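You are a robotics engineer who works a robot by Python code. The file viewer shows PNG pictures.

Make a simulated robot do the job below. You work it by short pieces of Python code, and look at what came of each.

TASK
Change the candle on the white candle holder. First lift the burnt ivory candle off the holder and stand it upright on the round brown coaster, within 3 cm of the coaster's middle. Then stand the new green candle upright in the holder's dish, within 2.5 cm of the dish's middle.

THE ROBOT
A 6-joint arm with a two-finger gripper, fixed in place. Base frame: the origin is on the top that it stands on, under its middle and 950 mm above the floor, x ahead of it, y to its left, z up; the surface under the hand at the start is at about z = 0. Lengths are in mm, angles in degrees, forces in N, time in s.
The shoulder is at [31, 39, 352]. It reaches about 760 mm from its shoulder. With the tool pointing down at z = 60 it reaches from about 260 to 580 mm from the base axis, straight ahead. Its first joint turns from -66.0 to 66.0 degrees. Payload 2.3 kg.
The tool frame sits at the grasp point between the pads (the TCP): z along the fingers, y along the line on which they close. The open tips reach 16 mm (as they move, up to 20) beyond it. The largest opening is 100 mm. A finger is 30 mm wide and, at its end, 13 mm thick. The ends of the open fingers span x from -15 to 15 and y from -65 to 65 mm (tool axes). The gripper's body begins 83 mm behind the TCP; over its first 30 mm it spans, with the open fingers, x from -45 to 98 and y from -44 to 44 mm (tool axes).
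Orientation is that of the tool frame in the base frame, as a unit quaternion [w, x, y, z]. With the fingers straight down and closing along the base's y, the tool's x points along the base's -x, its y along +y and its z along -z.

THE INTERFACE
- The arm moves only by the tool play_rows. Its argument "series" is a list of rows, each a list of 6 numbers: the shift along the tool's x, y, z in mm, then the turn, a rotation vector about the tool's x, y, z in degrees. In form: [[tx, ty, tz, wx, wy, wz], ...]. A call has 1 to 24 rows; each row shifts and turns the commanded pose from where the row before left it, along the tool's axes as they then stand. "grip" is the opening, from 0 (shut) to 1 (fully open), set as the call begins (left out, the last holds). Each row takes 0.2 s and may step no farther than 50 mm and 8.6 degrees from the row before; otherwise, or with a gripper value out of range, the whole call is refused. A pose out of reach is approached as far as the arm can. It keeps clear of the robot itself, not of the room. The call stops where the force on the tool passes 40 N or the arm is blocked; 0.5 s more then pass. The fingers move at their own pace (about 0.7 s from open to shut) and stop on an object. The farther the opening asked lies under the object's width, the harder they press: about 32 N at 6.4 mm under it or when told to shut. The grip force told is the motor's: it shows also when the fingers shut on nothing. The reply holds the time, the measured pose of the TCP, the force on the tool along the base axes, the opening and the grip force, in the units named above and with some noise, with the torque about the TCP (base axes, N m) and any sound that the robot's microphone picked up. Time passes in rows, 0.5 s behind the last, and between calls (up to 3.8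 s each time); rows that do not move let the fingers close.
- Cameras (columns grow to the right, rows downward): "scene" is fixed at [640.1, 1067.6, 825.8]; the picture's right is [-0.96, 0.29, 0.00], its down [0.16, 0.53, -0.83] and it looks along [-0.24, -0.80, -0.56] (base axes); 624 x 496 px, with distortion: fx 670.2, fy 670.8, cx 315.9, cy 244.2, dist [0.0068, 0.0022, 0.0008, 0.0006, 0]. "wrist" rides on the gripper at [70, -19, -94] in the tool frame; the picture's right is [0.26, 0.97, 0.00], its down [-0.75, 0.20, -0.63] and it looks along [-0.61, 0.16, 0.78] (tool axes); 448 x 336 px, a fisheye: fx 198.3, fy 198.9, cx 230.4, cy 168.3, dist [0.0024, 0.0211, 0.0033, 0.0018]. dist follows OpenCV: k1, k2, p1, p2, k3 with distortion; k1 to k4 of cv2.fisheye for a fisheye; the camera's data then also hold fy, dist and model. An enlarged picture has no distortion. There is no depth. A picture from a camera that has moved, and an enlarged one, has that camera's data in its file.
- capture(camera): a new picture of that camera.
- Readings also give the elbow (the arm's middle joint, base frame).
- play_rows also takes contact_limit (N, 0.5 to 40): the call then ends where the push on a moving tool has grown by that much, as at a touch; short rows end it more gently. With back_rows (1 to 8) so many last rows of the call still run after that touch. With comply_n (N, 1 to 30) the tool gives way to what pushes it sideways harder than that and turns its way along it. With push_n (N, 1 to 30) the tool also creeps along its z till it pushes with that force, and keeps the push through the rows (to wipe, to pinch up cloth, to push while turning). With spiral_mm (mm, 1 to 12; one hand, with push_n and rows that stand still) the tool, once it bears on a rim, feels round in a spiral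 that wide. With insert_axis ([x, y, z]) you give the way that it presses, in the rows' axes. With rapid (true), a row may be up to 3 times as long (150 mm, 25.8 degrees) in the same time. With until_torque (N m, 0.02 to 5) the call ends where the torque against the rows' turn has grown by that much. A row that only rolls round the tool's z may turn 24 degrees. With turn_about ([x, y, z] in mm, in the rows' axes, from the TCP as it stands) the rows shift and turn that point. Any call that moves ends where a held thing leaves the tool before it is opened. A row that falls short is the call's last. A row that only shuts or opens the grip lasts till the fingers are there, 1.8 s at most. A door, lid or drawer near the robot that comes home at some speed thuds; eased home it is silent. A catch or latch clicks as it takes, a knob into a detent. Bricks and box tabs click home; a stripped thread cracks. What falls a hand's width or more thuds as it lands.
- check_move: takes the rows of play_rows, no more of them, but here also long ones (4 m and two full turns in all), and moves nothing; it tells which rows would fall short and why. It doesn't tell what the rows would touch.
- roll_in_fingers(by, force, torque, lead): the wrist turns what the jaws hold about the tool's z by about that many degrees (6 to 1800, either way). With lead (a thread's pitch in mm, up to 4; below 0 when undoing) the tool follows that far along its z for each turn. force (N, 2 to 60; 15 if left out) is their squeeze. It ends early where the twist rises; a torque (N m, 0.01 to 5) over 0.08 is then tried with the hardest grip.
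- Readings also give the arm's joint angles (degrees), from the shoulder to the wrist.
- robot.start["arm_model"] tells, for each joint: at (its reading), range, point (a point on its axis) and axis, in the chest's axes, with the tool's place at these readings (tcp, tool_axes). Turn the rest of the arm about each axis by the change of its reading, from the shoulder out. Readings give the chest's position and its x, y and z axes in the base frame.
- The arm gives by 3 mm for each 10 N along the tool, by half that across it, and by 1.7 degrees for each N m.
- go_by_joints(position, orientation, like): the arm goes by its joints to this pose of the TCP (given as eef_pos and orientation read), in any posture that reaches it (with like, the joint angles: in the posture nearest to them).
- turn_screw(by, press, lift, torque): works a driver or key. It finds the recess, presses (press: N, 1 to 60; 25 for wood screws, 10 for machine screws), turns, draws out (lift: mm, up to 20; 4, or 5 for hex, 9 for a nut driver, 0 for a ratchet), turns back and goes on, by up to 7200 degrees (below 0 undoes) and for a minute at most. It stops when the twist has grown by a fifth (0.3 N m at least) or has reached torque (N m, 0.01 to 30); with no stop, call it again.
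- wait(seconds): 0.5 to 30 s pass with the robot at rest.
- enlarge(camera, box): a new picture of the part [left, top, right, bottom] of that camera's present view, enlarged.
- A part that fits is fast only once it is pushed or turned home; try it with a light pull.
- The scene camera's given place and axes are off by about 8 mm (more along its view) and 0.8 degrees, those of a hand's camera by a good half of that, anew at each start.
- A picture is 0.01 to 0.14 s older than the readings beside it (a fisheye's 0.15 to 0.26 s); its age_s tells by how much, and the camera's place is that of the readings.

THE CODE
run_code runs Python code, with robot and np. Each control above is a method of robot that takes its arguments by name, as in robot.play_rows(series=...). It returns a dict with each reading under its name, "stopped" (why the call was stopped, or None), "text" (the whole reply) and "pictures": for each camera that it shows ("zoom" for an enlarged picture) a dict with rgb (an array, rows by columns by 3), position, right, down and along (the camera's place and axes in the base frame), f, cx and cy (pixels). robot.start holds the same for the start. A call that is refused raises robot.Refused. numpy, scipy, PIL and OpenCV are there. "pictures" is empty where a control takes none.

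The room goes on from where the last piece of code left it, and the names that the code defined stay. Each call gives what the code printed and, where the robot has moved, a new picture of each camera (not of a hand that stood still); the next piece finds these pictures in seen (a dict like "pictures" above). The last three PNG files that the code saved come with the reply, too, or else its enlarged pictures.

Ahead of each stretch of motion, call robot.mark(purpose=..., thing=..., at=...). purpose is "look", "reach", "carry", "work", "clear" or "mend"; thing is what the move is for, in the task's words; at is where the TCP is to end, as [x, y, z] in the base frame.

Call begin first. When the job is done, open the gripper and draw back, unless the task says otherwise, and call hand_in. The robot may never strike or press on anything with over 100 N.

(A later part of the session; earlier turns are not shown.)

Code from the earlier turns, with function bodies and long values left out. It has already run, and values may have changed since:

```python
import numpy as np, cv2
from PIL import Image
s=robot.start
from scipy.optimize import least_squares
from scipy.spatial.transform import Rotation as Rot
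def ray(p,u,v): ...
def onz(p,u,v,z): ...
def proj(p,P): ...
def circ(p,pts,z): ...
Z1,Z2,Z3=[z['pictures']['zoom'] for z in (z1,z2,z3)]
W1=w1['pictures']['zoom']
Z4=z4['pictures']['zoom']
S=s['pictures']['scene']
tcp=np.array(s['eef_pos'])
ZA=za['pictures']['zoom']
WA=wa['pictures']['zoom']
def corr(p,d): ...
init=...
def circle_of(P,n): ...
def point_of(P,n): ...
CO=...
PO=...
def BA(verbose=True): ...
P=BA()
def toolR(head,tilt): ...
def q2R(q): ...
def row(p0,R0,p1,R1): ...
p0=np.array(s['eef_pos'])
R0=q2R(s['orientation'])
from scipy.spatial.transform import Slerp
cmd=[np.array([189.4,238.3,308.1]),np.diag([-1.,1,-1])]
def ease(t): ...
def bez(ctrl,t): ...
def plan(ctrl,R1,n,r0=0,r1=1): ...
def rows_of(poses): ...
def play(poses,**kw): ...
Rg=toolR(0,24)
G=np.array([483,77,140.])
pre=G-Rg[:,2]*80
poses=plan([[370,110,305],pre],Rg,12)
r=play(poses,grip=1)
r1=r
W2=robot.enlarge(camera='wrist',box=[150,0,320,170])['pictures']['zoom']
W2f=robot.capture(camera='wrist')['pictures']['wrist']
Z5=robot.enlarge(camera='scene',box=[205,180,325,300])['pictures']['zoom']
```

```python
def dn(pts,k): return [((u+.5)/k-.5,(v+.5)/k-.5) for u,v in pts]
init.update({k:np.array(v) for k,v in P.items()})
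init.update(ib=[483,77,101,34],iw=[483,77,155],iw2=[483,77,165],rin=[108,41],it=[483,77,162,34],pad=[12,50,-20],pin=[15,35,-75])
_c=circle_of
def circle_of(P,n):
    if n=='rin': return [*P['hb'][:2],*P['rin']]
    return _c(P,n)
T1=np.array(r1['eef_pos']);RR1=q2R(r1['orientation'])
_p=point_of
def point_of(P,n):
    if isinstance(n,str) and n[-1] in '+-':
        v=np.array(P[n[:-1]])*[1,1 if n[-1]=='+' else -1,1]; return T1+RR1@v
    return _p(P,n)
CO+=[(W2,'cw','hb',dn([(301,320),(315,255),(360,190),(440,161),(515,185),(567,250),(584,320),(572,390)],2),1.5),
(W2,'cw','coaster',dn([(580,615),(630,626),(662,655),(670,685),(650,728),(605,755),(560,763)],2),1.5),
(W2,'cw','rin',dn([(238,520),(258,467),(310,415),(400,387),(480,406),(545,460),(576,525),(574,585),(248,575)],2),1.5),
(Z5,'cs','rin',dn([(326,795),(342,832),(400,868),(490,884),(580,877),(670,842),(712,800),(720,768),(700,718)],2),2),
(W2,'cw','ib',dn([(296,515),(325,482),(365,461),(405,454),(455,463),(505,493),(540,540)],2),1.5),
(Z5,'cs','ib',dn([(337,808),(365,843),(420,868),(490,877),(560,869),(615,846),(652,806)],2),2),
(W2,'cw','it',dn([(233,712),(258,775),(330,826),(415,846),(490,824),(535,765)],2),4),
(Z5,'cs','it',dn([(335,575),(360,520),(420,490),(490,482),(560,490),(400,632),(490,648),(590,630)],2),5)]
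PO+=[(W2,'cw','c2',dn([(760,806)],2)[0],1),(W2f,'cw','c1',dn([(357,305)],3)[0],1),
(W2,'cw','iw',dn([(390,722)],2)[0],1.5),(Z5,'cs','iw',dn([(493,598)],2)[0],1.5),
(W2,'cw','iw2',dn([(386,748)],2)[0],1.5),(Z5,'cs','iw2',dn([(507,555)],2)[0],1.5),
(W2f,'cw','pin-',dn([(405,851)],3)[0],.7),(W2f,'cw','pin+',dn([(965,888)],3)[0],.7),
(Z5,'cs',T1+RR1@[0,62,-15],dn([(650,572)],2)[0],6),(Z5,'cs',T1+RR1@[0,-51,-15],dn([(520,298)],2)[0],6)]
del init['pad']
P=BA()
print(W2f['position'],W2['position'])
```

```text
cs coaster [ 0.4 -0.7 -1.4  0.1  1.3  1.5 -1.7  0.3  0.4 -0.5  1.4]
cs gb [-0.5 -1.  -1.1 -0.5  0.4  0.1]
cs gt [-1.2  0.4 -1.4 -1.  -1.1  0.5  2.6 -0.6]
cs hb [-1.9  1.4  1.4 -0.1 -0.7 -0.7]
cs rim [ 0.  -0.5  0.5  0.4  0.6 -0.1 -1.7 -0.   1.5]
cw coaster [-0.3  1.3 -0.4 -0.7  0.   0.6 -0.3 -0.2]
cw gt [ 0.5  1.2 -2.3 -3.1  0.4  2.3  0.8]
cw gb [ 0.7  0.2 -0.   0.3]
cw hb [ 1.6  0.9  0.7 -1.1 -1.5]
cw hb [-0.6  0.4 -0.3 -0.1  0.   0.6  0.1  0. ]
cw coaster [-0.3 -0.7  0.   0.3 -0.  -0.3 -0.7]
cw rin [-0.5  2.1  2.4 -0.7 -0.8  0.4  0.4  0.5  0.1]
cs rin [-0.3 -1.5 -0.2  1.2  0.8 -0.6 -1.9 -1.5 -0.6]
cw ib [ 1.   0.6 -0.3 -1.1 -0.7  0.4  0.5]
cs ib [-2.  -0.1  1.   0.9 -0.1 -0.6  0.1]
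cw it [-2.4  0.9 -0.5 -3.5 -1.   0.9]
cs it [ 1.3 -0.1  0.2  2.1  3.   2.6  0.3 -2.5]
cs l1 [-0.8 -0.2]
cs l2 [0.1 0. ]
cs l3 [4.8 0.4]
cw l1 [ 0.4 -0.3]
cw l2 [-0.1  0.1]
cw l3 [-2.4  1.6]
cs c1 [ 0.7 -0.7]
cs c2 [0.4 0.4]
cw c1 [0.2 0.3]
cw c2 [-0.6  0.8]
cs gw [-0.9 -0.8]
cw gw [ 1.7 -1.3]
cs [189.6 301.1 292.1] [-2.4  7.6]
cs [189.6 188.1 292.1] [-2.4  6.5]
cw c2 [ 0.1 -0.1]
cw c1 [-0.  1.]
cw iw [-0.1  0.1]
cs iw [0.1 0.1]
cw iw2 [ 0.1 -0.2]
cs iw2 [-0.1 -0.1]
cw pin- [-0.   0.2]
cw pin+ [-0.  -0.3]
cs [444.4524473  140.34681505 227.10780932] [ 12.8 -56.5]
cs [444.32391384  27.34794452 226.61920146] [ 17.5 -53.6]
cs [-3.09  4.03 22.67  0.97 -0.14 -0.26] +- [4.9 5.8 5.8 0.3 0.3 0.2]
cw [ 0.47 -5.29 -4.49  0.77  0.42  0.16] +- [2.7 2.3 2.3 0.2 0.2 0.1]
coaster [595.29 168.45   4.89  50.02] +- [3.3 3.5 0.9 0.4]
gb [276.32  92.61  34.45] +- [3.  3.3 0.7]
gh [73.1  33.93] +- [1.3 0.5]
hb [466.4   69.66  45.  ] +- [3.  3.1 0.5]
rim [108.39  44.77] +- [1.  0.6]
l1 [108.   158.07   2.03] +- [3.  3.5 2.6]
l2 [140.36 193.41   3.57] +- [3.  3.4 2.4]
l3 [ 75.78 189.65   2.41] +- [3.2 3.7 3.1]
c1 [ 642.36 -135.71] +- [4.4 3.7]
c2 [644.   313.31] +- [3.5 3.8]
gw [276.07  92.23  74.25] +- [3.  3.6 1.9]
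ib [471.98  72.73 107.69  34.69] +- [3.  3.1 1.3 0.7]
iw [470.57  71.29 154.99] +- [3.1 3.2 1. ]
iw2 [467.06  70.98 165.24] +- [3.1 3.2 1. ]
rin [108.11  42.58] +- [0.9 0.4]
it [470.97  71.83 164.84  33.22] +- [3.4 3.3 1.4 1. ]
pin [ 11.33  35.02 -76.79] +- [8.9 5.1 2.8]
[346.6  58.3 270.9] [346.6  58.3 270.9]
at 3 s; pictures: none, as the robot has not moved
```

```python
PO=PO[:-2]+[(Z5,'cs',T1+RR1@[0,62,15],dn([(650,572)],2)[0],6),(Z5,'cs',T1+RR1@[0,-51,15],dn([(520,298)],2)[0],6)]
P=BA()
im=cv2.resize(Z5['rgb'],None,fx=2,fy=2); q=corr(Z5,P['cs'])
for dy in (-63,-50,50,63):
    for dx in (-15,15):
        u,v=proj(q,T1+RR1@[dx,dy,16])[0]*2+.5; cv2.circle(im,(int(u),int(v)),3,(255,0,0),-1)
for dy in (-50,50):
    u,v=proj(q,T1+RR1@[0,dy,0])[0]*2+.5; cv2.circle(im,(int(u),int(v)),3,(255,255,0),-1)
Image.fromarray(im).save('a.png')
im=cv2.resize(W2f['rgb'],None,fx=3,fy=3); q=corr(W2f,P['cw'])
for dy in (-63,-50,50,63):
    for dx in (-15,15):
        u,v=proj(q,T1+RR1@[dx,dy,16])[0]*3+1; cv2.circle(im,(int(u),int(v)),3,(255,0,0),-1)
for dy in (-50,50):
  for dx in (-12,12):
    for dz in (-20,-10,0,10):
        u,v=proj(q,T1+RR1@[dx,dy,dz])[0]*3+1; cv2.circle(im,(int(u),int(v)),2,(255,255,0),-1)
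Image.fromarray(im).save('b.png')
```

```text
cs coaster [ 0.5 -0.7 -1.4  0.2  1.4  1.4 -1.9  0.2  0.3 -0.4  1.5]
cs gb [-0.7 -1.1 -1.1 -0.5  0.4  0.2]
cs gt [-1.3  0.2 -1.7 -1.2 -1.2  0.6  2.7 -0.4]
cs hb [-1.7  1.1  1.  -0.5 -0.9 -0.5]
cs rim [-0.1 -0.5  0.6  0.5  0.6 -0.  -1.6  0.   1.5]
cw coaster [-0.3  1.1 -0.6 -0.8  0.1  0.7 -0.3 -0.1]
cw gt [ 0.7  1.  -2.6 -3.5  0.3  2.5  1.2]
cw gb [0.7 0.2 0.  0.4]
cw hb [ 1.5  0.7  0.5 -1.1 -1.4]
cw hb [-0.5  0.5 -0.3 -0.2  0.   0.7  0.3  0.3]
cw coaster [-0.3 -0.7  0.1  0.3 -0.1 -0.5 -1. ]
cw rin [-0.5  2.1  2.2 -0.9 -1.1  0.2  0.2  0.4  0. ]
cs rin [-0.  -1.3 -0.   1.3  1.  -0.4 -1.5 -1.  -0.1]
cw ib [ 1.1  0.7 -0.3 -1.2 -0.8  0.3  0.4]
cs ib [-1.9 -0.1  1.   0.9 -0.  -0.5  0.5]
cw it [-2.8  0.6 -0.8 -3.7 -1.1  0.9]
cs it [ 1.7  0.3  0.5  2.5  3.4  2.7  0.3 -2.5]
cs l1 [-1.6 -0.4]
cs l2 [-0.6 -0.2]
cs l3 [3.3 0.3]
cw l1 [ 0.9 -0.6]
cw l2 [ 0.4 -0.3]
cw l3 [-1.8  1.2]
cs c1 [ 0.7 -0.7]
cs c2 [0.3 0.4]
cw c1 [-0.2  0.4]
cw c2 [-0.3  0.9]
cs gw [-0.8 -0.8]
cw gw [ 1.4 -1.1]
cs [189.6 301.1 292.1] [0.3 3. ]
cs [189.6 188.1 292.1] [1.  2.9]
cw c2 [-0.  -0.4]
cw c1 [0.3 0.8]
cw iw [-0.1  0.1]
cs iw [0.1 0.1]
cw iw2 [ 0.2 -0.2]
cs iw2 [-0.2 -0.2]
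cw pin- [-0.1  0.2]
cw pin+ [-0.  -0.3]
cs [456.48859827 140.45194553 199.62836214] [-3.3 -1.7]
cs [456.36006481  27.453075   199.13975428] [ 4.3 -0.6]
cs [-4.24  7.47 14.04  0.98 -0.27 -0.29] +- [5.1 6.2 4.6 0.3 0.3 0.2]
cw [ 3.59 -1.7  -0.4   0.61  0.47  0.08] +- [2.5 1.7 1.5 0.2 0.2 0.1]
coaster [601.46 174.01   4.91  50.17] +- [2.1 2.9 0.9 0.4]
gb [281.82  97.62  34.51] +- [1.8 2.8 0.7]
gh [73.22 33.98] +- [1.3 0.5]
hb [472.21  74.33  45.35] +- [1.8 2.6 0.5]
rim [108.29  44.9 ] +- [1.  0.6]
l1 [113.41 163.     2.17] +- [2.  3.1 2.5]
l2 [145.6  198.29   3.54] +- [2.  3.  2.3]
l3 [ 81.21 194.48   2.43] +- [2.2 3.2 3. ]
c1 [ 649.28 -131.11] +- [3.3 3.3]
c2 [650.18 319.38] +- [2.4 3.1]
gw [281.48  97.05  74.27] +- [1.9 3.1 1.7]
ib [477.76  77.4  107.71  34.93] +- [1.9 2.7 1.2 0.7]
iw [476.45  76.05 155.16] +- [1.9 2.7 1. ]
iw2 [472.93  75.74 165.46] +- [1.9 2.7 1. ]
rin [108.09  42.88] +- [0.8 0.3]
it [476.83  76.65 165.13  33.46] +- [2.4 2.9 1.3 1. ]
pin [ 21.25  27.59 -79.87] +- [8.2 4.5 2.6]
at 3 s; pictures: a.png, b.png
```

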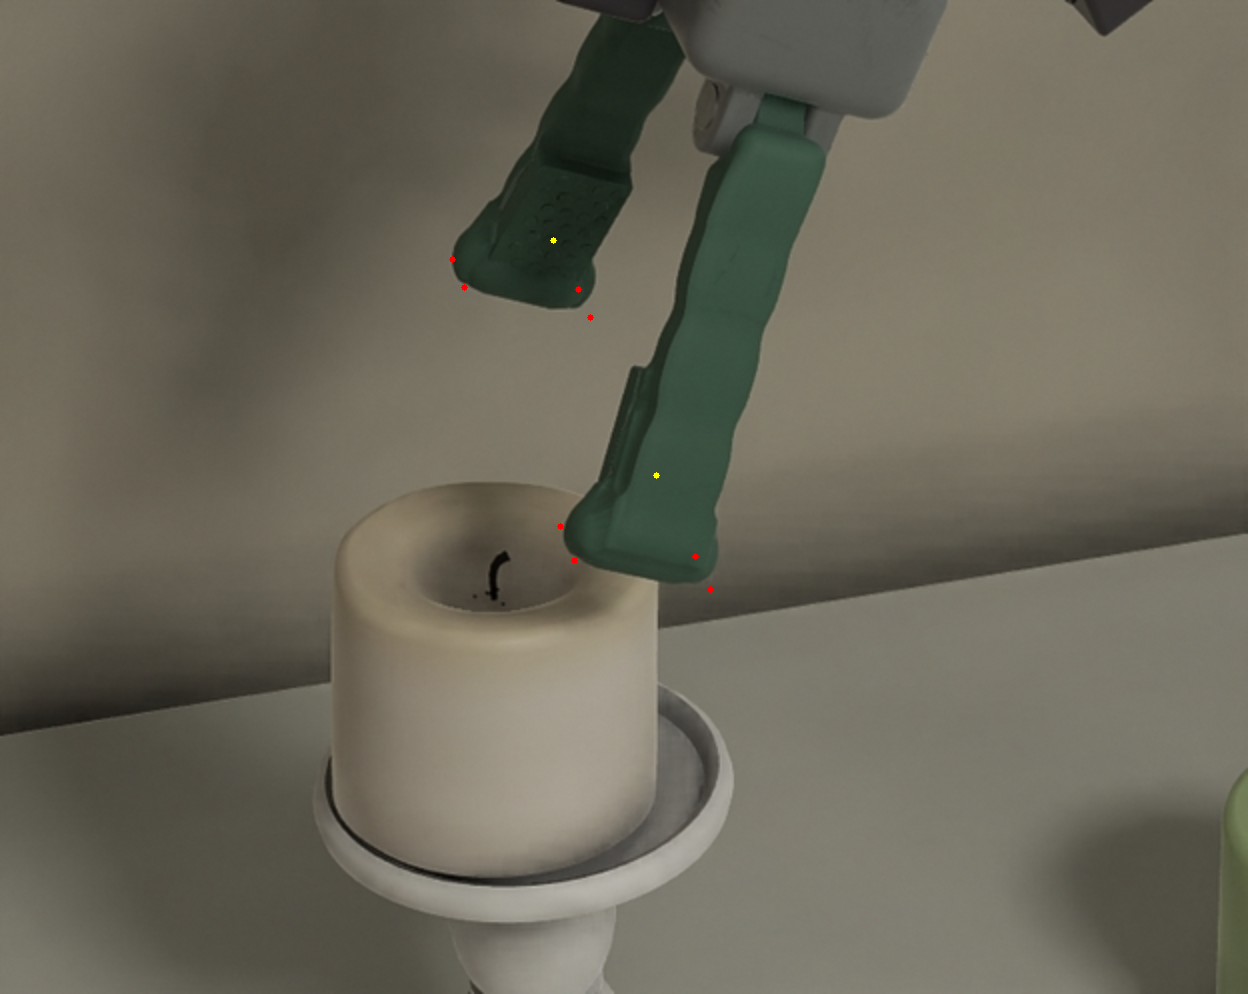

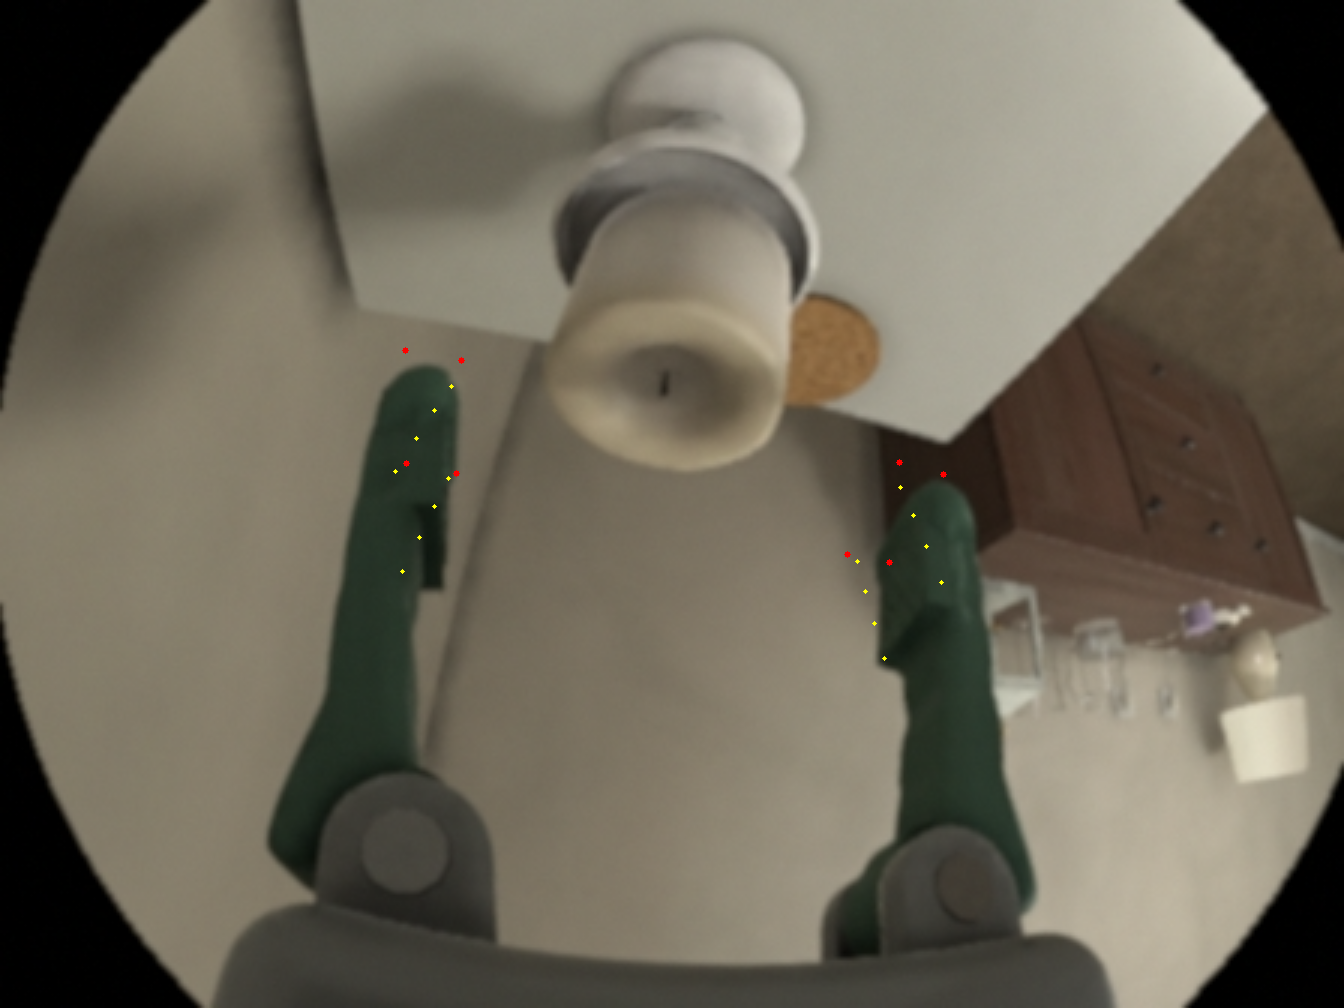

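```python
WL=robot.enlarge(camera='wrist',box=[95,112,190,207])['pictures']['zoom']
WR=robot.enlarge(camera='wrist',box=[262,145,357,240])['pictures']['zoom']
for n,w in (('a',WL),('b',WR)):
    a=(255*(w['rgb']/255.)**0.55).astype(np.uint8)
    Image.fromarray(a).resize((896,896),Image.LANCZOS).save(n+'.png')
```

```text
at 3 s; pictures: a.png, b.png
```

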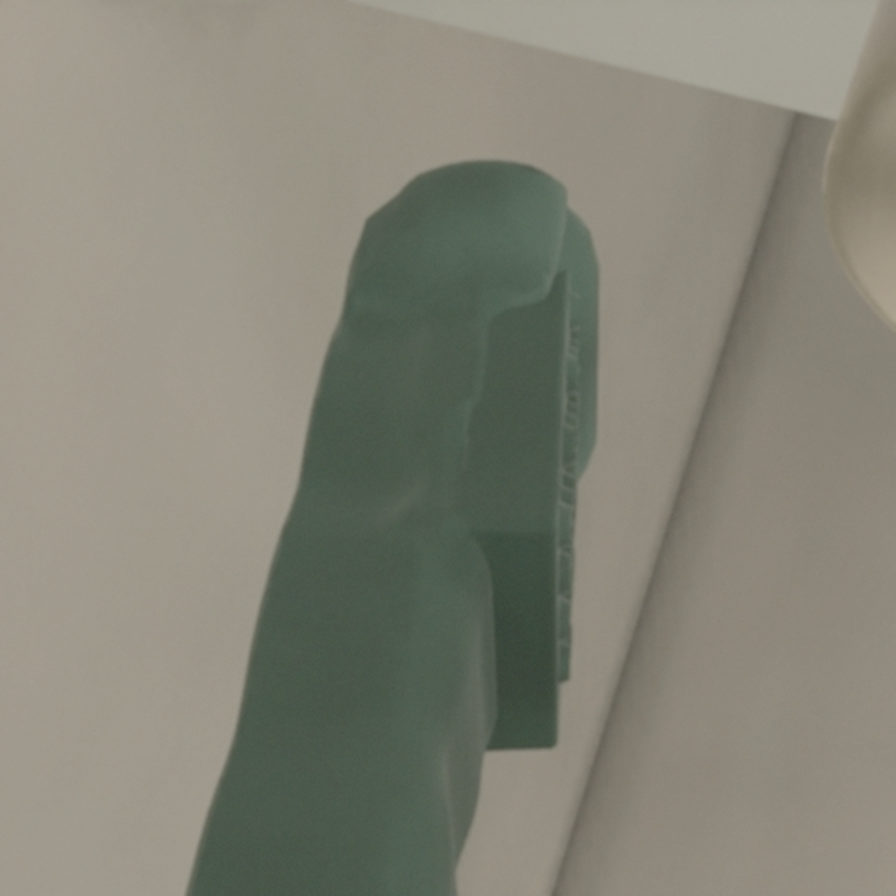

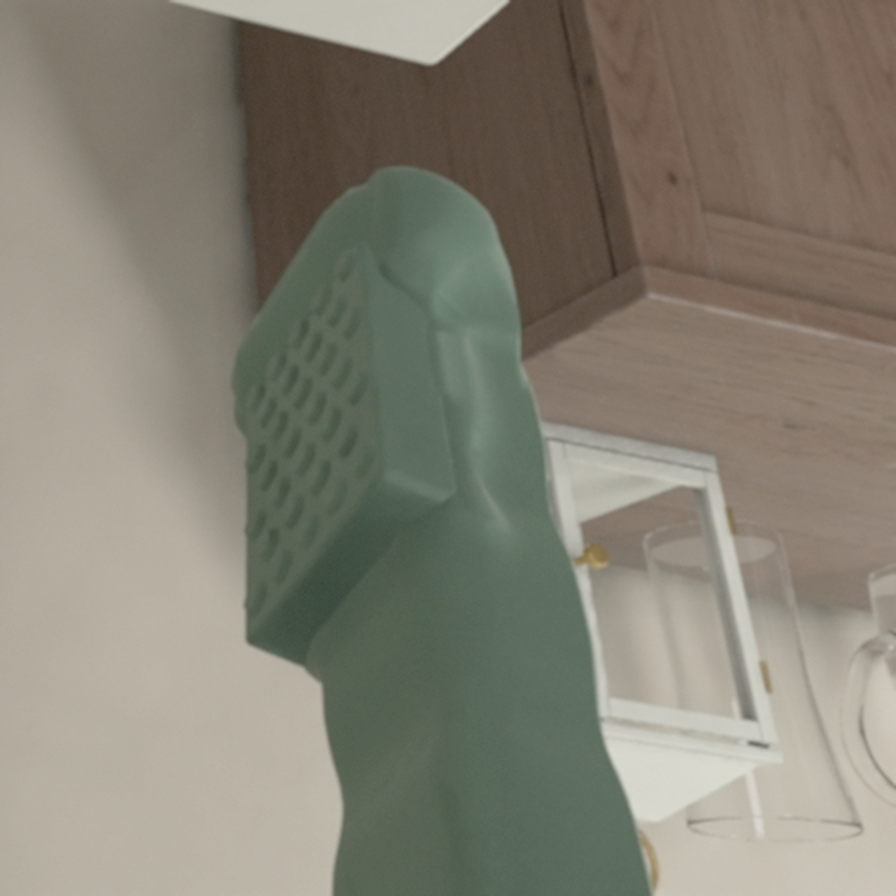

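```python
init.update({k:np.array(v) for k,v in P.items()})
init.update(pad=[11,46,-22])
_p2=point_of
def point_of(P,n):
    if isinstance(n,str) and n.startswith('pdb'):
        v=np.array(P['pad'])*[-1,1 if n[-1]=='+' else -1,1]; return T1+RR1@v
    return _p2(P,n)
PO+=[(WL,'cw','pad-',dn([(556,534)],2)[0],1.5),(WL,'cw','pdb-',dn([(557,746)],2)[0],1.5),
(WR,'cw','pad+',dn([(384,477)],2)[0],1.5),(WR,'cw','pdb+',dn([(247,641)],2)[0],1.5),
(Z5,'cs','pad-',dn([(632,187)],2)[0],1.5),(Z5,'cs','pdb-',dn([(537,163)],2)[0],2),(Z5,'cs','pdb+',dn([(633,367)],2)[0],1.5)]
P=BA(False)
```

```text
cs [-4.04 10.87 19.71  1.22 -0.24 -0.16] +- [4.7 5.8 3.2 0.3 0.2 0.2]
cw [ 0.53 -4.57 -1.88  0.56  0.45  0.11] +- [0.3 0.8 1.1 0.2 0.1 0.1]
coaster [599.14 169.81   4.68  50.14] +- [1.  1.1 0.9 0.3]
gb [279.85  93.86  34.67] +- [1.1 1.1 0.7]
gh [72.7  34.01] +- [1.2 0.5]
hb [469.95  70.57  45.13] +- [0.8 0.5 0.4]
rim [107.85  44.88] +- [1.  0.6]
l1 [111.6  159.16   1.34] +- [1.4 1.5 2.5]
l2 [143.87 194.42   2.62] +- [1.4 1.4 2.3]
l3 [ 79.39 190.66   1.47] +- [1.6 2.  3. ]
c1 [ 646.49 -134.81] +- [2.3 2. ]
c2 [647.95 315.03] +- [1.5 1.5]
gw [279.45  93.2   73.64] +- [1.2 1.8 1.7]
ib [475.45  73.57 107.07  34.76] +- [0.8 0.6 1.2 0.7]
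iw [474.04  72.15 154.44] +- [0.8 0.7 0.9]
iw2 [470.51  71.84 164.68] +- [0.8 0.6 0.9]
rin [107.53  42.73] +- [0.8 0.3]
it [474.41  72.71 164.32  33.39] +- [1.7 1.1 1.3 1. ]
pin [ 11.43  33.86 -76.07] +- [1.  0.6 1. ]
pad [ 10.41  44.56 -21.26] +- [0.2 0.4 0.9]
at 3 s; pictures: none, as the robot has not moved
```

```python
G=np.array([474.5,72.4,141.])
robot.mark(purpose='reach',thing='burnt ivory candle',at=G.tolist())
r=play(plan([G-Rg[:,2]*40,G],Rg,7))
r2=r
```

```text
t: 4.7
eef_pos: [476.2, 72.3, 141.9]
orientation: [0.206, 0.0, 0.979, 0.0]
ft_force: [0.3, -0.2, 0.4]
moment: [0.0, -0.02, 0.01]
opening: 100.1
grasp_force: 0.0
joint angles: [-10.5, 43.8, 0.0, 112.4, -83.3, 4.2, 92.8]
elbow: [270.8, 48.6, 546.5]
joints allow a turn about the tool's z of: [80.0, -290.0]
chest position: [-0.0, 0.9, 352.4]
chest axes: [[1.0, 0.0, 0.0], [0.0, 1.0, 0.0], [0.0, 0.0, 1.0]]
at 5 s; pictures: scene, wrist
```

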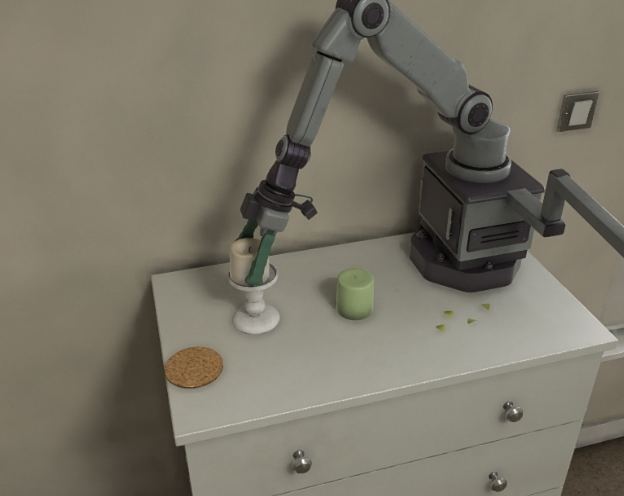

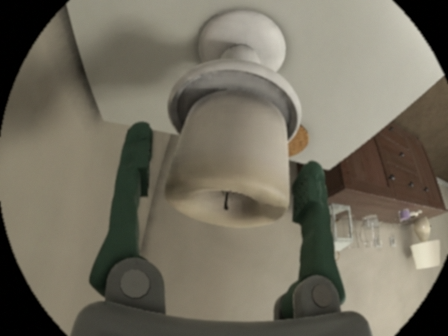

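```python
W3=robot.capture(camera='wrist')['pictures']['wrist']
Z6=robot.enlarge(camera='scene',box=[200,215,320,335])['pictures']['zoom']
def drawc(im,q,c,k,col=(255,0,0)):
    for t in np.linspace(0,2*np.pi,48,endpoint=False):
        u,v=(proj(q,[c[0]+c[3]*np.cos(t),c[1]+c[3]*np.sin(t),c[2]])[0]+.5)*k-.5; cv2.circle(im,(int(round(u)),int(round(v))),1,col,-1)
im=cv2.resize(W3['rgb'],None,fx=3,fy=3); q=corr(W3,P['cw'])
for n in ('ib','it','rin','hb','coaster'): drawc(im,q,circle_of(P,n),3)
Image.fromarray(im).save('a.png'); Image.fromarray(Z6['rgb']).save('b.png')
print(W3['position'])
def ik(p,R):
    w=np.array(p)-R[:,2]*213.-[0,0,352.4]; a=np.arctan2(w[1],w[0]); rr=np.hypot(w[0],w[1])-50; z=w[2]
    L1,L2=298.1,244.4; d=np.hypot(rr,z); e=np.arctan2(z,rr)+np.arccos(np.clip((L1**2+d*d-L2**2)/(2*L1*d),-1,1))
    f=np.arctan2(z-L1*np.sin(e),rr-L1*np.cos(e))-np.radians(6.12)
    ax=np.array([np.cos(f)*np.cos(a),np.cos(f)*np.sin(a),np.sin(f)]); side=np.array([-np.sin(a),np.cos(a),0]); dn_=np.cross(side,ax)
    return np.round([d,np.degrees(a),np.degrees(np.arctan2(R[:,2]@side,R[:,2]@dn_)),np.degrees(np.arccos(ax@R[:,2]))],1)
print(ik(G,Rg))
C=np.array([599,170,40.])
for h in (0,-10):
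    poses=plan([G+[0,0,65],[540,120,215],[605,175,190],C+[0,0,14]],toolR(h,24),18,0.15,0.8)
    print(h)
    for b,B in poses: print(np.round(b),ik(b,B),'cam',np.round(b+B@[98,-44,-83]))
```

```text
[372.6  54.5 200.7]
[345.   10.6 -94.6   4.3]
0
[475.  72. 144.] [344.9  10.6 -89.1   4.3] cam [351.  28. 180.]
[475.  73. 151.] [345.3  10.6 -72.8   4.5] cam [352.  29. 187.]
[477.  75. 162.] [347.9  10.8 -50.6   5.7] cam [354.  31. 198.]
[483.  79. 174.] [355.   11.3 -33.5   8.3] cam [360.  35. 210.]
[494.  87. 186.] [368.   12.1 -24.3  11.9] cam [371.  43. 222.]
[509.  99. 193.] [385.6  13.1 -19.7  15.9] cam [386.  55. 229.]
[526. 112. 194.] [405.5  14.3 -17.4  19.6] cam [403.  68. 230.]
[544. 126. 190.] [425.8  15.4 -16.2  22.8] cam [421.  82. 226.]
[561. 139. 180.] [444.9  16.3 -15.5  25.4] cam [438.  95. 216.]
[575. 150. 165.] [461.2  17.1 -15.2  27.1] cam [452. 106. 201.]
[586. 159. 147.] [473.9  17.7 -15.3  27.9] cam [462. 115. 183.]
[593. 165. 127.] [483.2  18.  -15.5  28. ] cam [469. 121. 163.]
[597. 168. 107.] [489.6  18.2 -15.9  27.6] cam [473. 124. 143.]
[599. 170.  90.] [494.1  18.3 -16.4  26.9] cam [475. 126. 126.]
[599. 170.  75.] [497.1  18.4 -16.9  26.2] cam [476. 126. 111.]
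[599. 170.  64.] [499.1  18.4 -17.3  25.5] cam [476. 126. 100.]
[599. 170.  57.] [500.3  18.4 -17.6  25.1] cam [476. 126.  92.]
[599. 170.  54.] [500.7  18.4 -17.7  24.9] cam [476. 126.  90.]
-10
[475.  72. 144.] [344.9  10.6 -89.1   4.3] cam [351.  28. 180.]
[475.  73. 151.] [345.3  10.6 -72.8   4.5] cam [352.  29. 187.]
[477.  75. 162.] [347.9  10.8 -50.7   5.7] cam [354.  31. 198.]
[483.  79. 174.] [355.1  11.3 -34.3   8.4] cam [360.  36. 210.]
[494.  87. 186.] [368.3  12.3 -26.1  12.3] cam [370.  45. 222.]
[509.  99. 193.] [386.3  13.5 -22.4  16.5] cam [385.  59. 229.]
[526. 112. 194.] [406.8  14.8 -20.8  20.6] cam [401.  74. 230.]
[544. 126. 190.] [427.8  16.1 -20.2  24.3] cam [418.  91. 226.]
[561. 139. 180.] [447.7  17.3 -20.1  27.4] cam [434. 107. 216.]
[575. 150. 165.] [464.9  18.2 -20.3  29.7] cam [447. 121. 201.]
[586. 159. 147.] [478.5  18.9 -20.7  31.2] cam [458. 132. 183.]
[593. 165. 127.] [488.4  19.4 -21.4  31.9] cam [464. 140. 163.]
[597. 168. 107.] [495.4  19.6 -22.   32. ] cam [468. 145. 143.]
[599. 170.  90.] [500.1  19.8 -22.6  31.6] cam [470. 148. 126.]
[599. 170.  75.] [503.2  19.8 -23.1  31. ] cam [470. 148. 111.]
[599. 170.  64.] [505.2  19.8 -23.5  30.4] cam [470. 148. 100.]
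[599. 170.  57.] [506.4  19.8 -23.8  30. ] cam [470. 148.  92.]
[599. 170.  54.] [506.7  19.8 -23.9  29.9] cam [470. 148.  90.]
at 5 s; pictures: a.png, b.png
```

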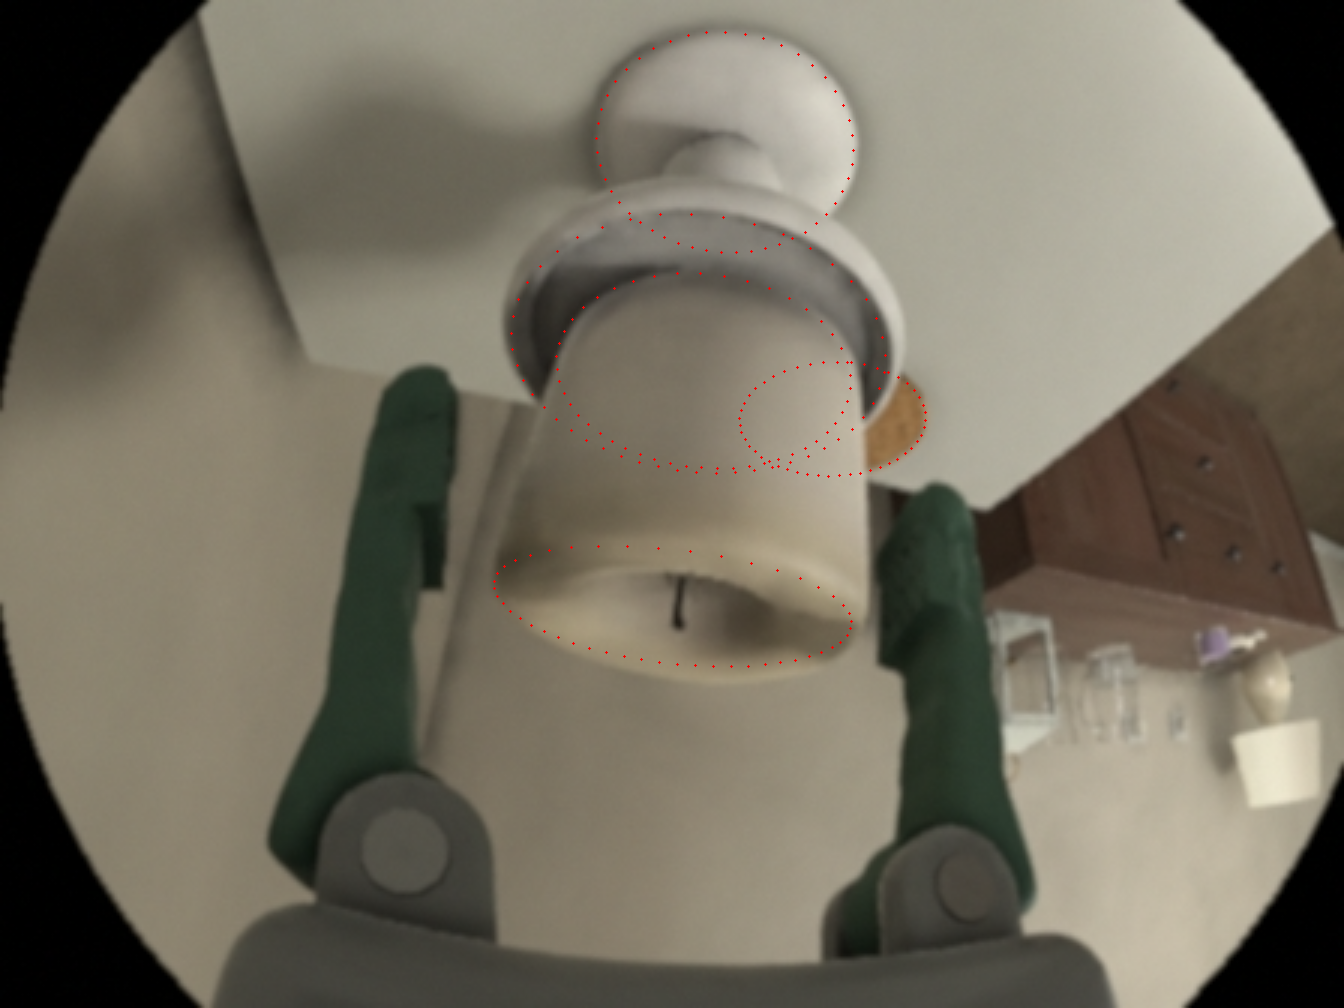

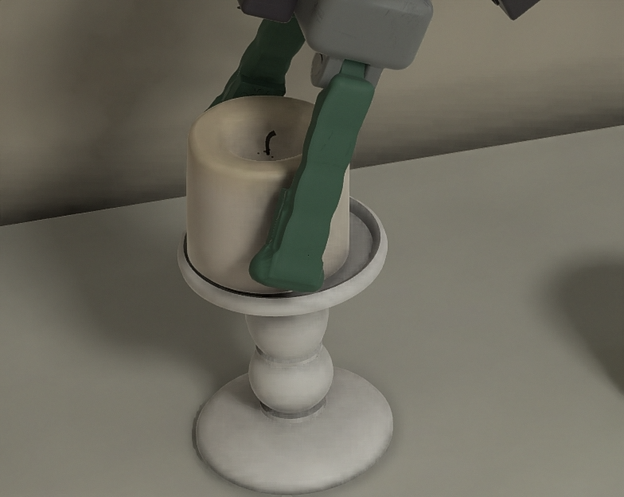

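```python
r=play([tuple(cmd)]*2,grip=0.58)
print(cmd[0])
Rc=toolR(-15,24)
poses=plan([G+[0,0,85],[520,105,215],[605,175,195],C+[0,0,10]],Rc,20,0.2,0.7)
for b,B in poses: print(np.round(b),ik(b,B),'cam',np.round(b+B@[98,-44,-83]))
print(robot.check_move(series=rows_of(poses+[(C-[0,0,8],Rc)]))['text'])
```

```text
t: 5.6
eef_pos: [476.1, 72.4, 141.8]
orientation: [0.205, 0.0, 0.979, 0.0]
ft_force: [0.8, 1.4, -1.2]
mean force: [0.15, 0.35, -0.1]
moment: [-0.02, -0.01, 0.01]
opening: 74.5
grasp_force: 31.9
joint angles: [-10.5, 43.8, 0.0, 112.4, -83.2, 4.2, 92.8]
elbow: [270.8, 48.6, 546.5]
joints allow a turn about the tool's z of: [90.0, -280.0]
chest position: [-0.0, 0.9, 352.4]
chest axes: [[1.0, 0.0, 0.0], [0.0, 1.0, 0.0], [0.0, 0.0, 1.0]]
[474.5  72.4 141. ]
[475.  72. 143.] [344.9  10.6 -90.    4.3] cam [351.  28. 179.]
[475.  73. 149.] [344.9  10.6 -76.5   4.4] cam [351.  29. 185.]
[475.  73. 159.] [345.6  10.6 -57.3   5.1] cam [352.  29. 195.]
[478.  75. 172.] [348.4  10.8 -39.4   6.9] cam [354.  31. 208.]
[483.  79. 186.] [355.6  11.3 -28.4  10. ] cam [360.  36. 222.]
[494.  87. 197.] [369.1  12.4 -23.6  14.2] cam [370.  46. 233.]
[509.  98. 202.] [387.4  13.7 -22.2  18.3] cam [383.  61. 238.]
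[525. 111. 200.] [407.2  15.2 -22.3  22.1] cam [399.  79. 236.]
[542. 124. 193.] [426.9  16.5 -22.7  25.4] cam [414.  96. 229.]
[557. 136. 182.] [445.6  17.7 -23.2  28.5] cam [428. 113. 218.]
[570. 147. 168.] [462.4  18.7 -23.6  31. ] cam [440. 129. 203.]
[581. 155. 151.] [476.6  19.5 -23.9  33. ] cam [451. 141. 187.]
[589. 162. 132.] [487.8  20.  -24.2  34.3] cam [458. 150. 168.]
[594. 166. 114.] [495.9  20.3 -24.4  34.7] cam [463. 155. 150.]
[597. 168.  96.] [501.5  20.4 -24.6  34.5] cam [467. 158. 132.]
[599. 170.  81.] [505.5  20.5 -24.9  34.1] cam [468. 159. 117.]
[599. 170.  68.] [508.3  20.5 -25.2  33.7] cam [469. 160. 104.]
[599. 170.  58.] [510.2  20.5 -25.5  33.3] cam [469. 160.  94.]
[599. 170.  52.] [511.2  20.5 -25.7  33. ] cam [469. 159.  88.]
[599. 170.  50.] [511.6  20.5 -25.8  32.9] cam [469. 159.  86.]
every row is in reach
at 6 s; pictures: scene, wrist
```

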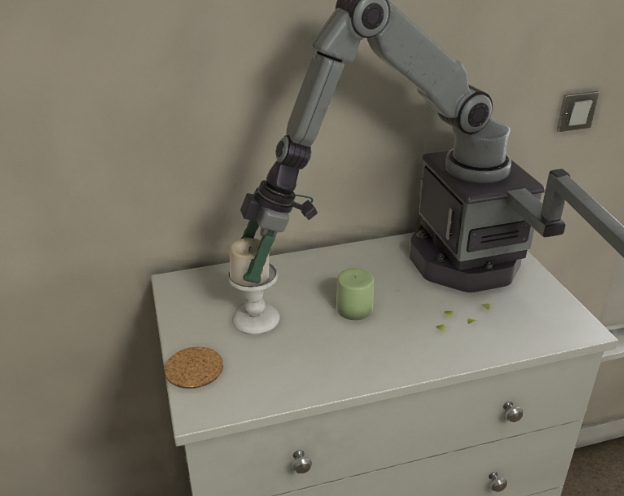

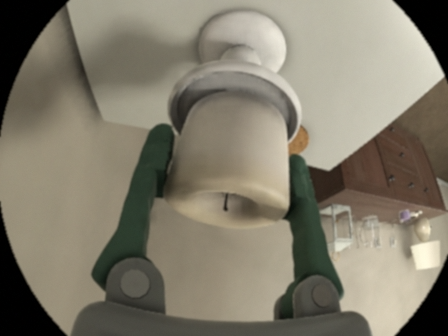

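```python
W4=robot.enlarge(camera='wrist',box=[130,70,330,260])['pictures']['zoom']
Z7=robot.enlarge(camera='scene',box=[200,215,304,298])['pictures']['zoom']
Image.fromarray((255*(W4['rgb']/255.)**0.7).astype(np.uint8)).resize((896,896),Image.LANCZOS).save('a.png'); Image.fromarray(Z7['rgb']).save('b.png')
```

```text
at 6 s; pictures: a.png, b.png
```

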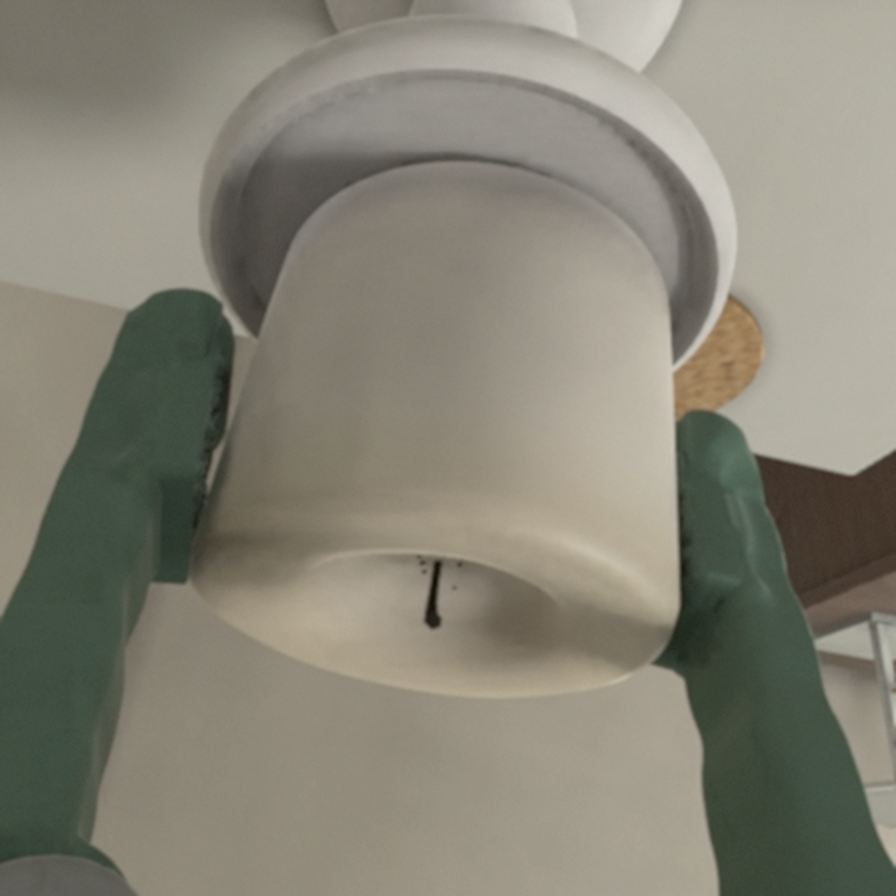

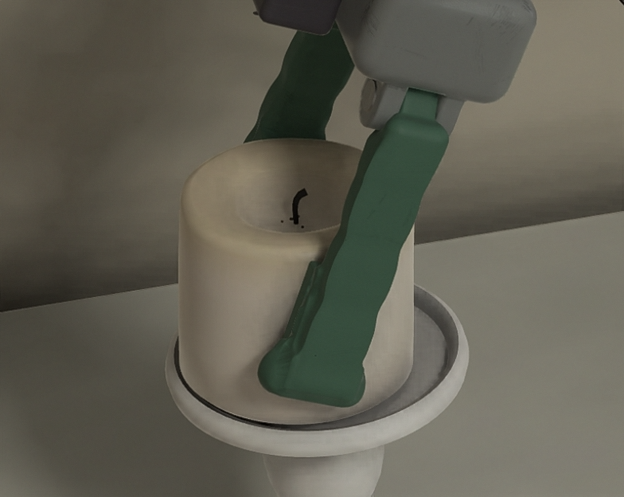

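```python
C=np.array([598,170,41.])
robot.mark(purpose='carry',thing='burnt ivory candle',at=C.tolist())
poses=plan([G+[0,0,85],[520,105,215],[604,175,195],C+[0,0,11]],Rc,20,0.2,0.7)
r=play(poses); r3=r
Z8=robot.enlarge(camera='scene',box=[140,290,290,410])['pictures']['zoom']
W5=robot.enlarge(camera='wrist',box=[130,70,330,260])['pictures']['zoom']
Image.fromarray((255*(W5['rgb']/255.)**0.7).astype(np.uint8)).resize((896,896),Image.LANCZOS).save('a.png'); Image.fromarray(Z8['rgb']).save('b.png')
```

```text
t: 10.1
eef_pos: [598.7, 169.5, 51.4]
orientation: [0.204, 0.126, 0.97, -0.027]
ft_force: [0.0, 0.6, -2.4]
moment: [0.02, -0.04, -0.01]
opening: 73.9
grasp_force: 31.7
joint angles: [-20.4, 79.1, 0.0, 50.8, -25.4, 32.9, 54.5]
elbow: [324.0, 121.6, 381.9]
joints allow a turn about the tool's z of: [110.0, -220.0]
chest position: [-0.0, 0.9, 352.4]
chest axes: [[1.0, 0.0, 0.0], [0.0, 1.0, 0.0], [0.0, 0.0, 1.0]]
at 10 s; pictures: scene, wrist, a.png, b.png
```

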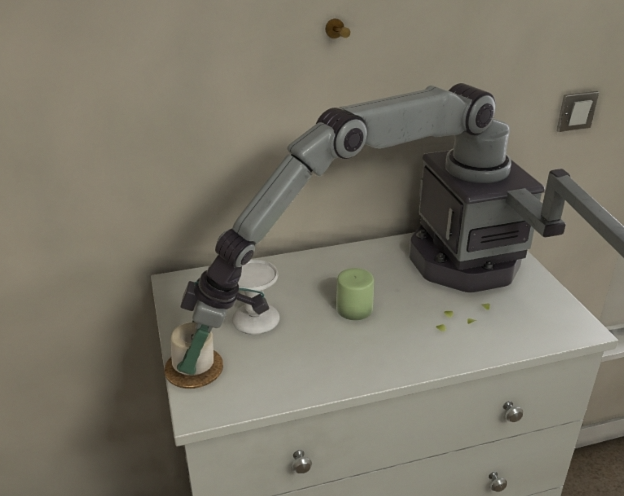

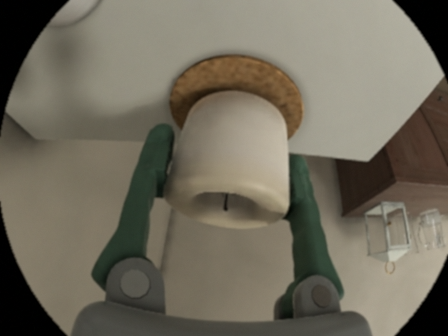

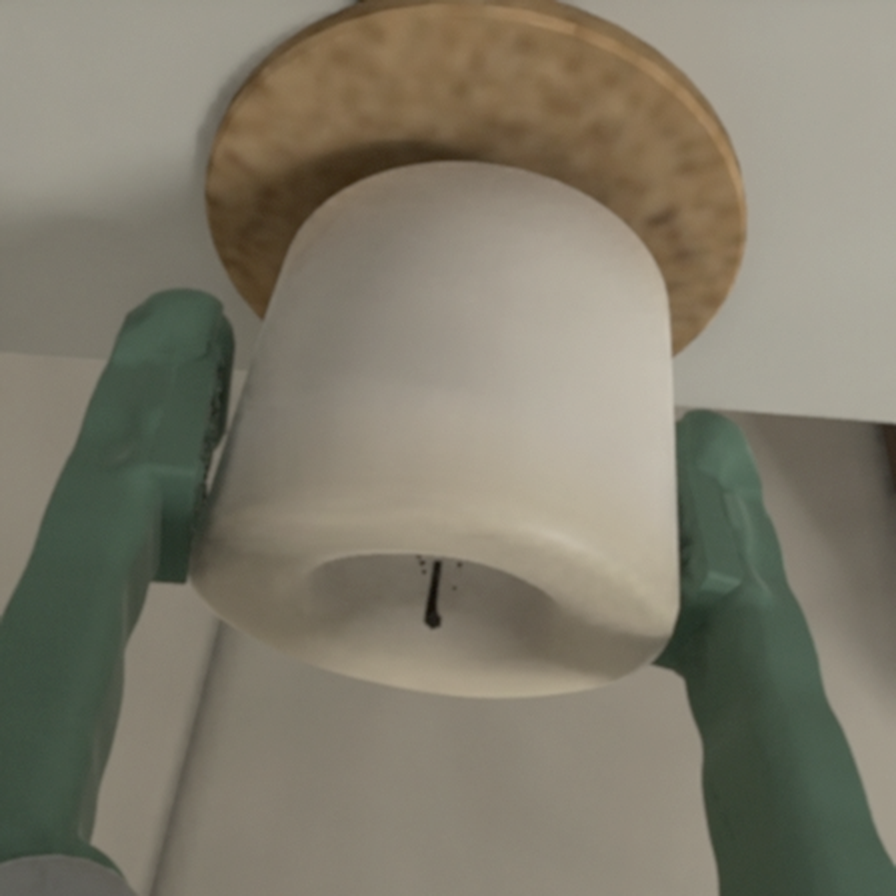

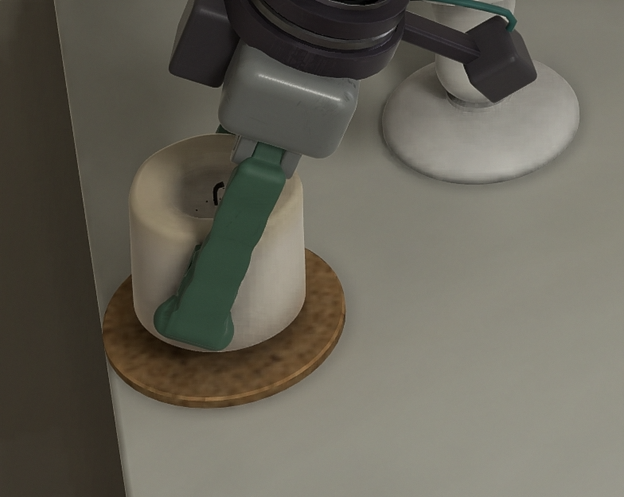

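```python
poses=[(cmd[0]-[0,0,d],Rc) for d in (3,6,8,9.5,11,12.5,14,15.5,17)]
r=play(poses,contact_limit=3)
```

```text
t: 11.7
eef_pos: [597.6, 170.0, 43.2]
orientation: [0.204, 0.124, 0.971, -0.026]
ft_force: [-0.4, -0.4, -2.3]
moment: [0.01, -0.03, -0.01]
opening: 73.9
grasp_force: 31.8
joint angles: [-20.4, 80.4, 0.0, 49.8, -25.5, 32.6, 54.7]
elbow: [325.8, 122.3, 374.4]
joints allow a turn about the tool's z of: [110.0, -220.0]
chest position: [-0.0, 0.9, 352.4]
chest axes: [[1.0, 0.0, 0.0], [0.0, 1.0, 0.0], [0.0, 0.0, 1.0]]
stopped in row 6: the force on the tool changed by as much as was asked; the commanded pose now lies on the row's line, as far along as the tool got
at 12 s; pictures: scene, wrist
```

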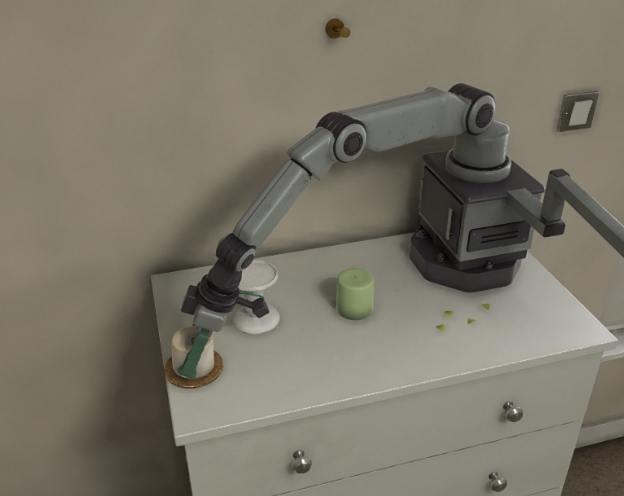

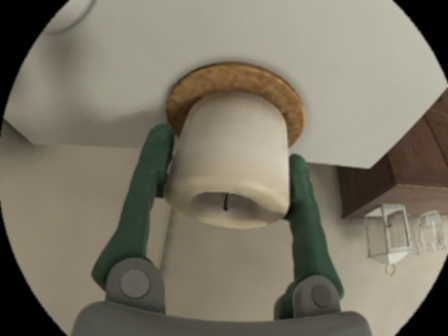

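```python
cmd[:]=[np.array([598,170,43.2]),Rc]
Z9=robot.enlarge(camera='scene',box=[145,315,249,398])['pictures']['zoom']
Z10=robot.enlarge(camera='scene',box=[200,245,310,340])['pictures']['zoom']
W6=robot.enlarge(camera='wrist',box=[150,40,320,190])['pictures']['zoom']
Rv=toolR(0,0); GG=np.array([279.8,93.7,42.])
sv=list(cmd); cmd[0]=cmd[0]-[0,0,1]
poses=plan([cmd[0]-Rc[:,2]*150,[470,175,235],[285,100,225],GG+[0,0,85]],Rv,18,0.22,0.9)
for b,B in poses: print(np.round(b),ik(b,B),'cam',np.round(b+B@[98,-44,-83]),'tip',np.round(b+B@[15,-65,20]))
print(np.abs(np.array(rows_of(poses))).max(0),np.linalg.norm(np.array(rows_of(poses))[:,:3],axis=1).max())
print(robot.check_move(series=rows_of(poses+[(GG,Rv)]))['text'])
cmd[:]=sv
```

```text
[596. 170.  46.] [510.3  20.6 -26.5  32.1] cam [466. 160.  82.] tip [574. 109.  21.]
[592. 172.  56.] [504.3  20.9 -27.3  31.3] cam [461. 161.  92.] tip [570. 110.  32.]
[584. 173.  72.] [495.   21.3 -28.4  30.4] cam [454. 162. 108.] tip [562. 112.  47.]
[574. 175.  92.] [482.5  21.9 -29.7  29.5] cam [443. 164. 128.] tip [551. 113.  68.]
[559. 175. 115.] [467.8  22.5 -29.9  29.1] cam [429. 164. 152.] tip [537. 114.  91.]
[540. 175. 140.] [451.3  22.9 -28.1  29.2] cam [410. 162. 180.] tip [518. 113. 116.]
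[515. 172. 163.] [432.2  23.2 -25.1  29.4] cam [388. 156. 207.] tip [494. 110. 140.]
[485. 166. 182.] [410.3  23.3 -21.6  29.6] cam [361. 147. 232.] tip [465. 104. 159.]
[452. 158. 196.] [385.8  23.1 -18.   29.3] cam [331. 134. 251.] tip [433.  95. 173.]
[418. 148. 203.] [360.   22.7 -14.4  28.6] cam [300. 120. 264.] tip [399.  84. 181.]
[384. 136. 204.] [333.8  22.1 -11.   27.3] cam [270. 104. 270.] tip [366.  72. 182.]
[353. 125. 199.] [308.5  21.4  -7.9  25.3] cam [243.  89. 271.] tip [335.  61. 178.]
[325. 114. 189.] [285.6  20.6  -5.3  22.3] cam [220.  75. 265.] tip [309.  50. 168.]
[304. 105. 174.] [266.7  19.7  -3.   18.4] cam [202.  64. 254.] tip [288.  40. 154.]
[289.  99. 158.] [254.1  19.1  -1.2  14. ] cam [190.  56. 239.] tip [274.  34. 137.]
[282.  95. 142.] [247.9  18.7  -0.    9.9] cam [184.  51. 225.] tip [267.  30. 122.]
[280.  94. 131.] [245.6  18.5   0.    7. ] cam [182.  50. 214.] tip [265.  29. 111.]
[280.  94. 127.] [245.4  18.5   0.    6. ] cam [182.  50. 210.] tip [265.  29. 107.]
[31.17007191 15.99325263 30.20079238  0.38231638  2.90398122  1.79865716] 36.62236058165053
every row is in reach
at 12 s; pictures: scene, wrist, 038_zoom.png, 039_zoom.png, 040_zoom.png
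```

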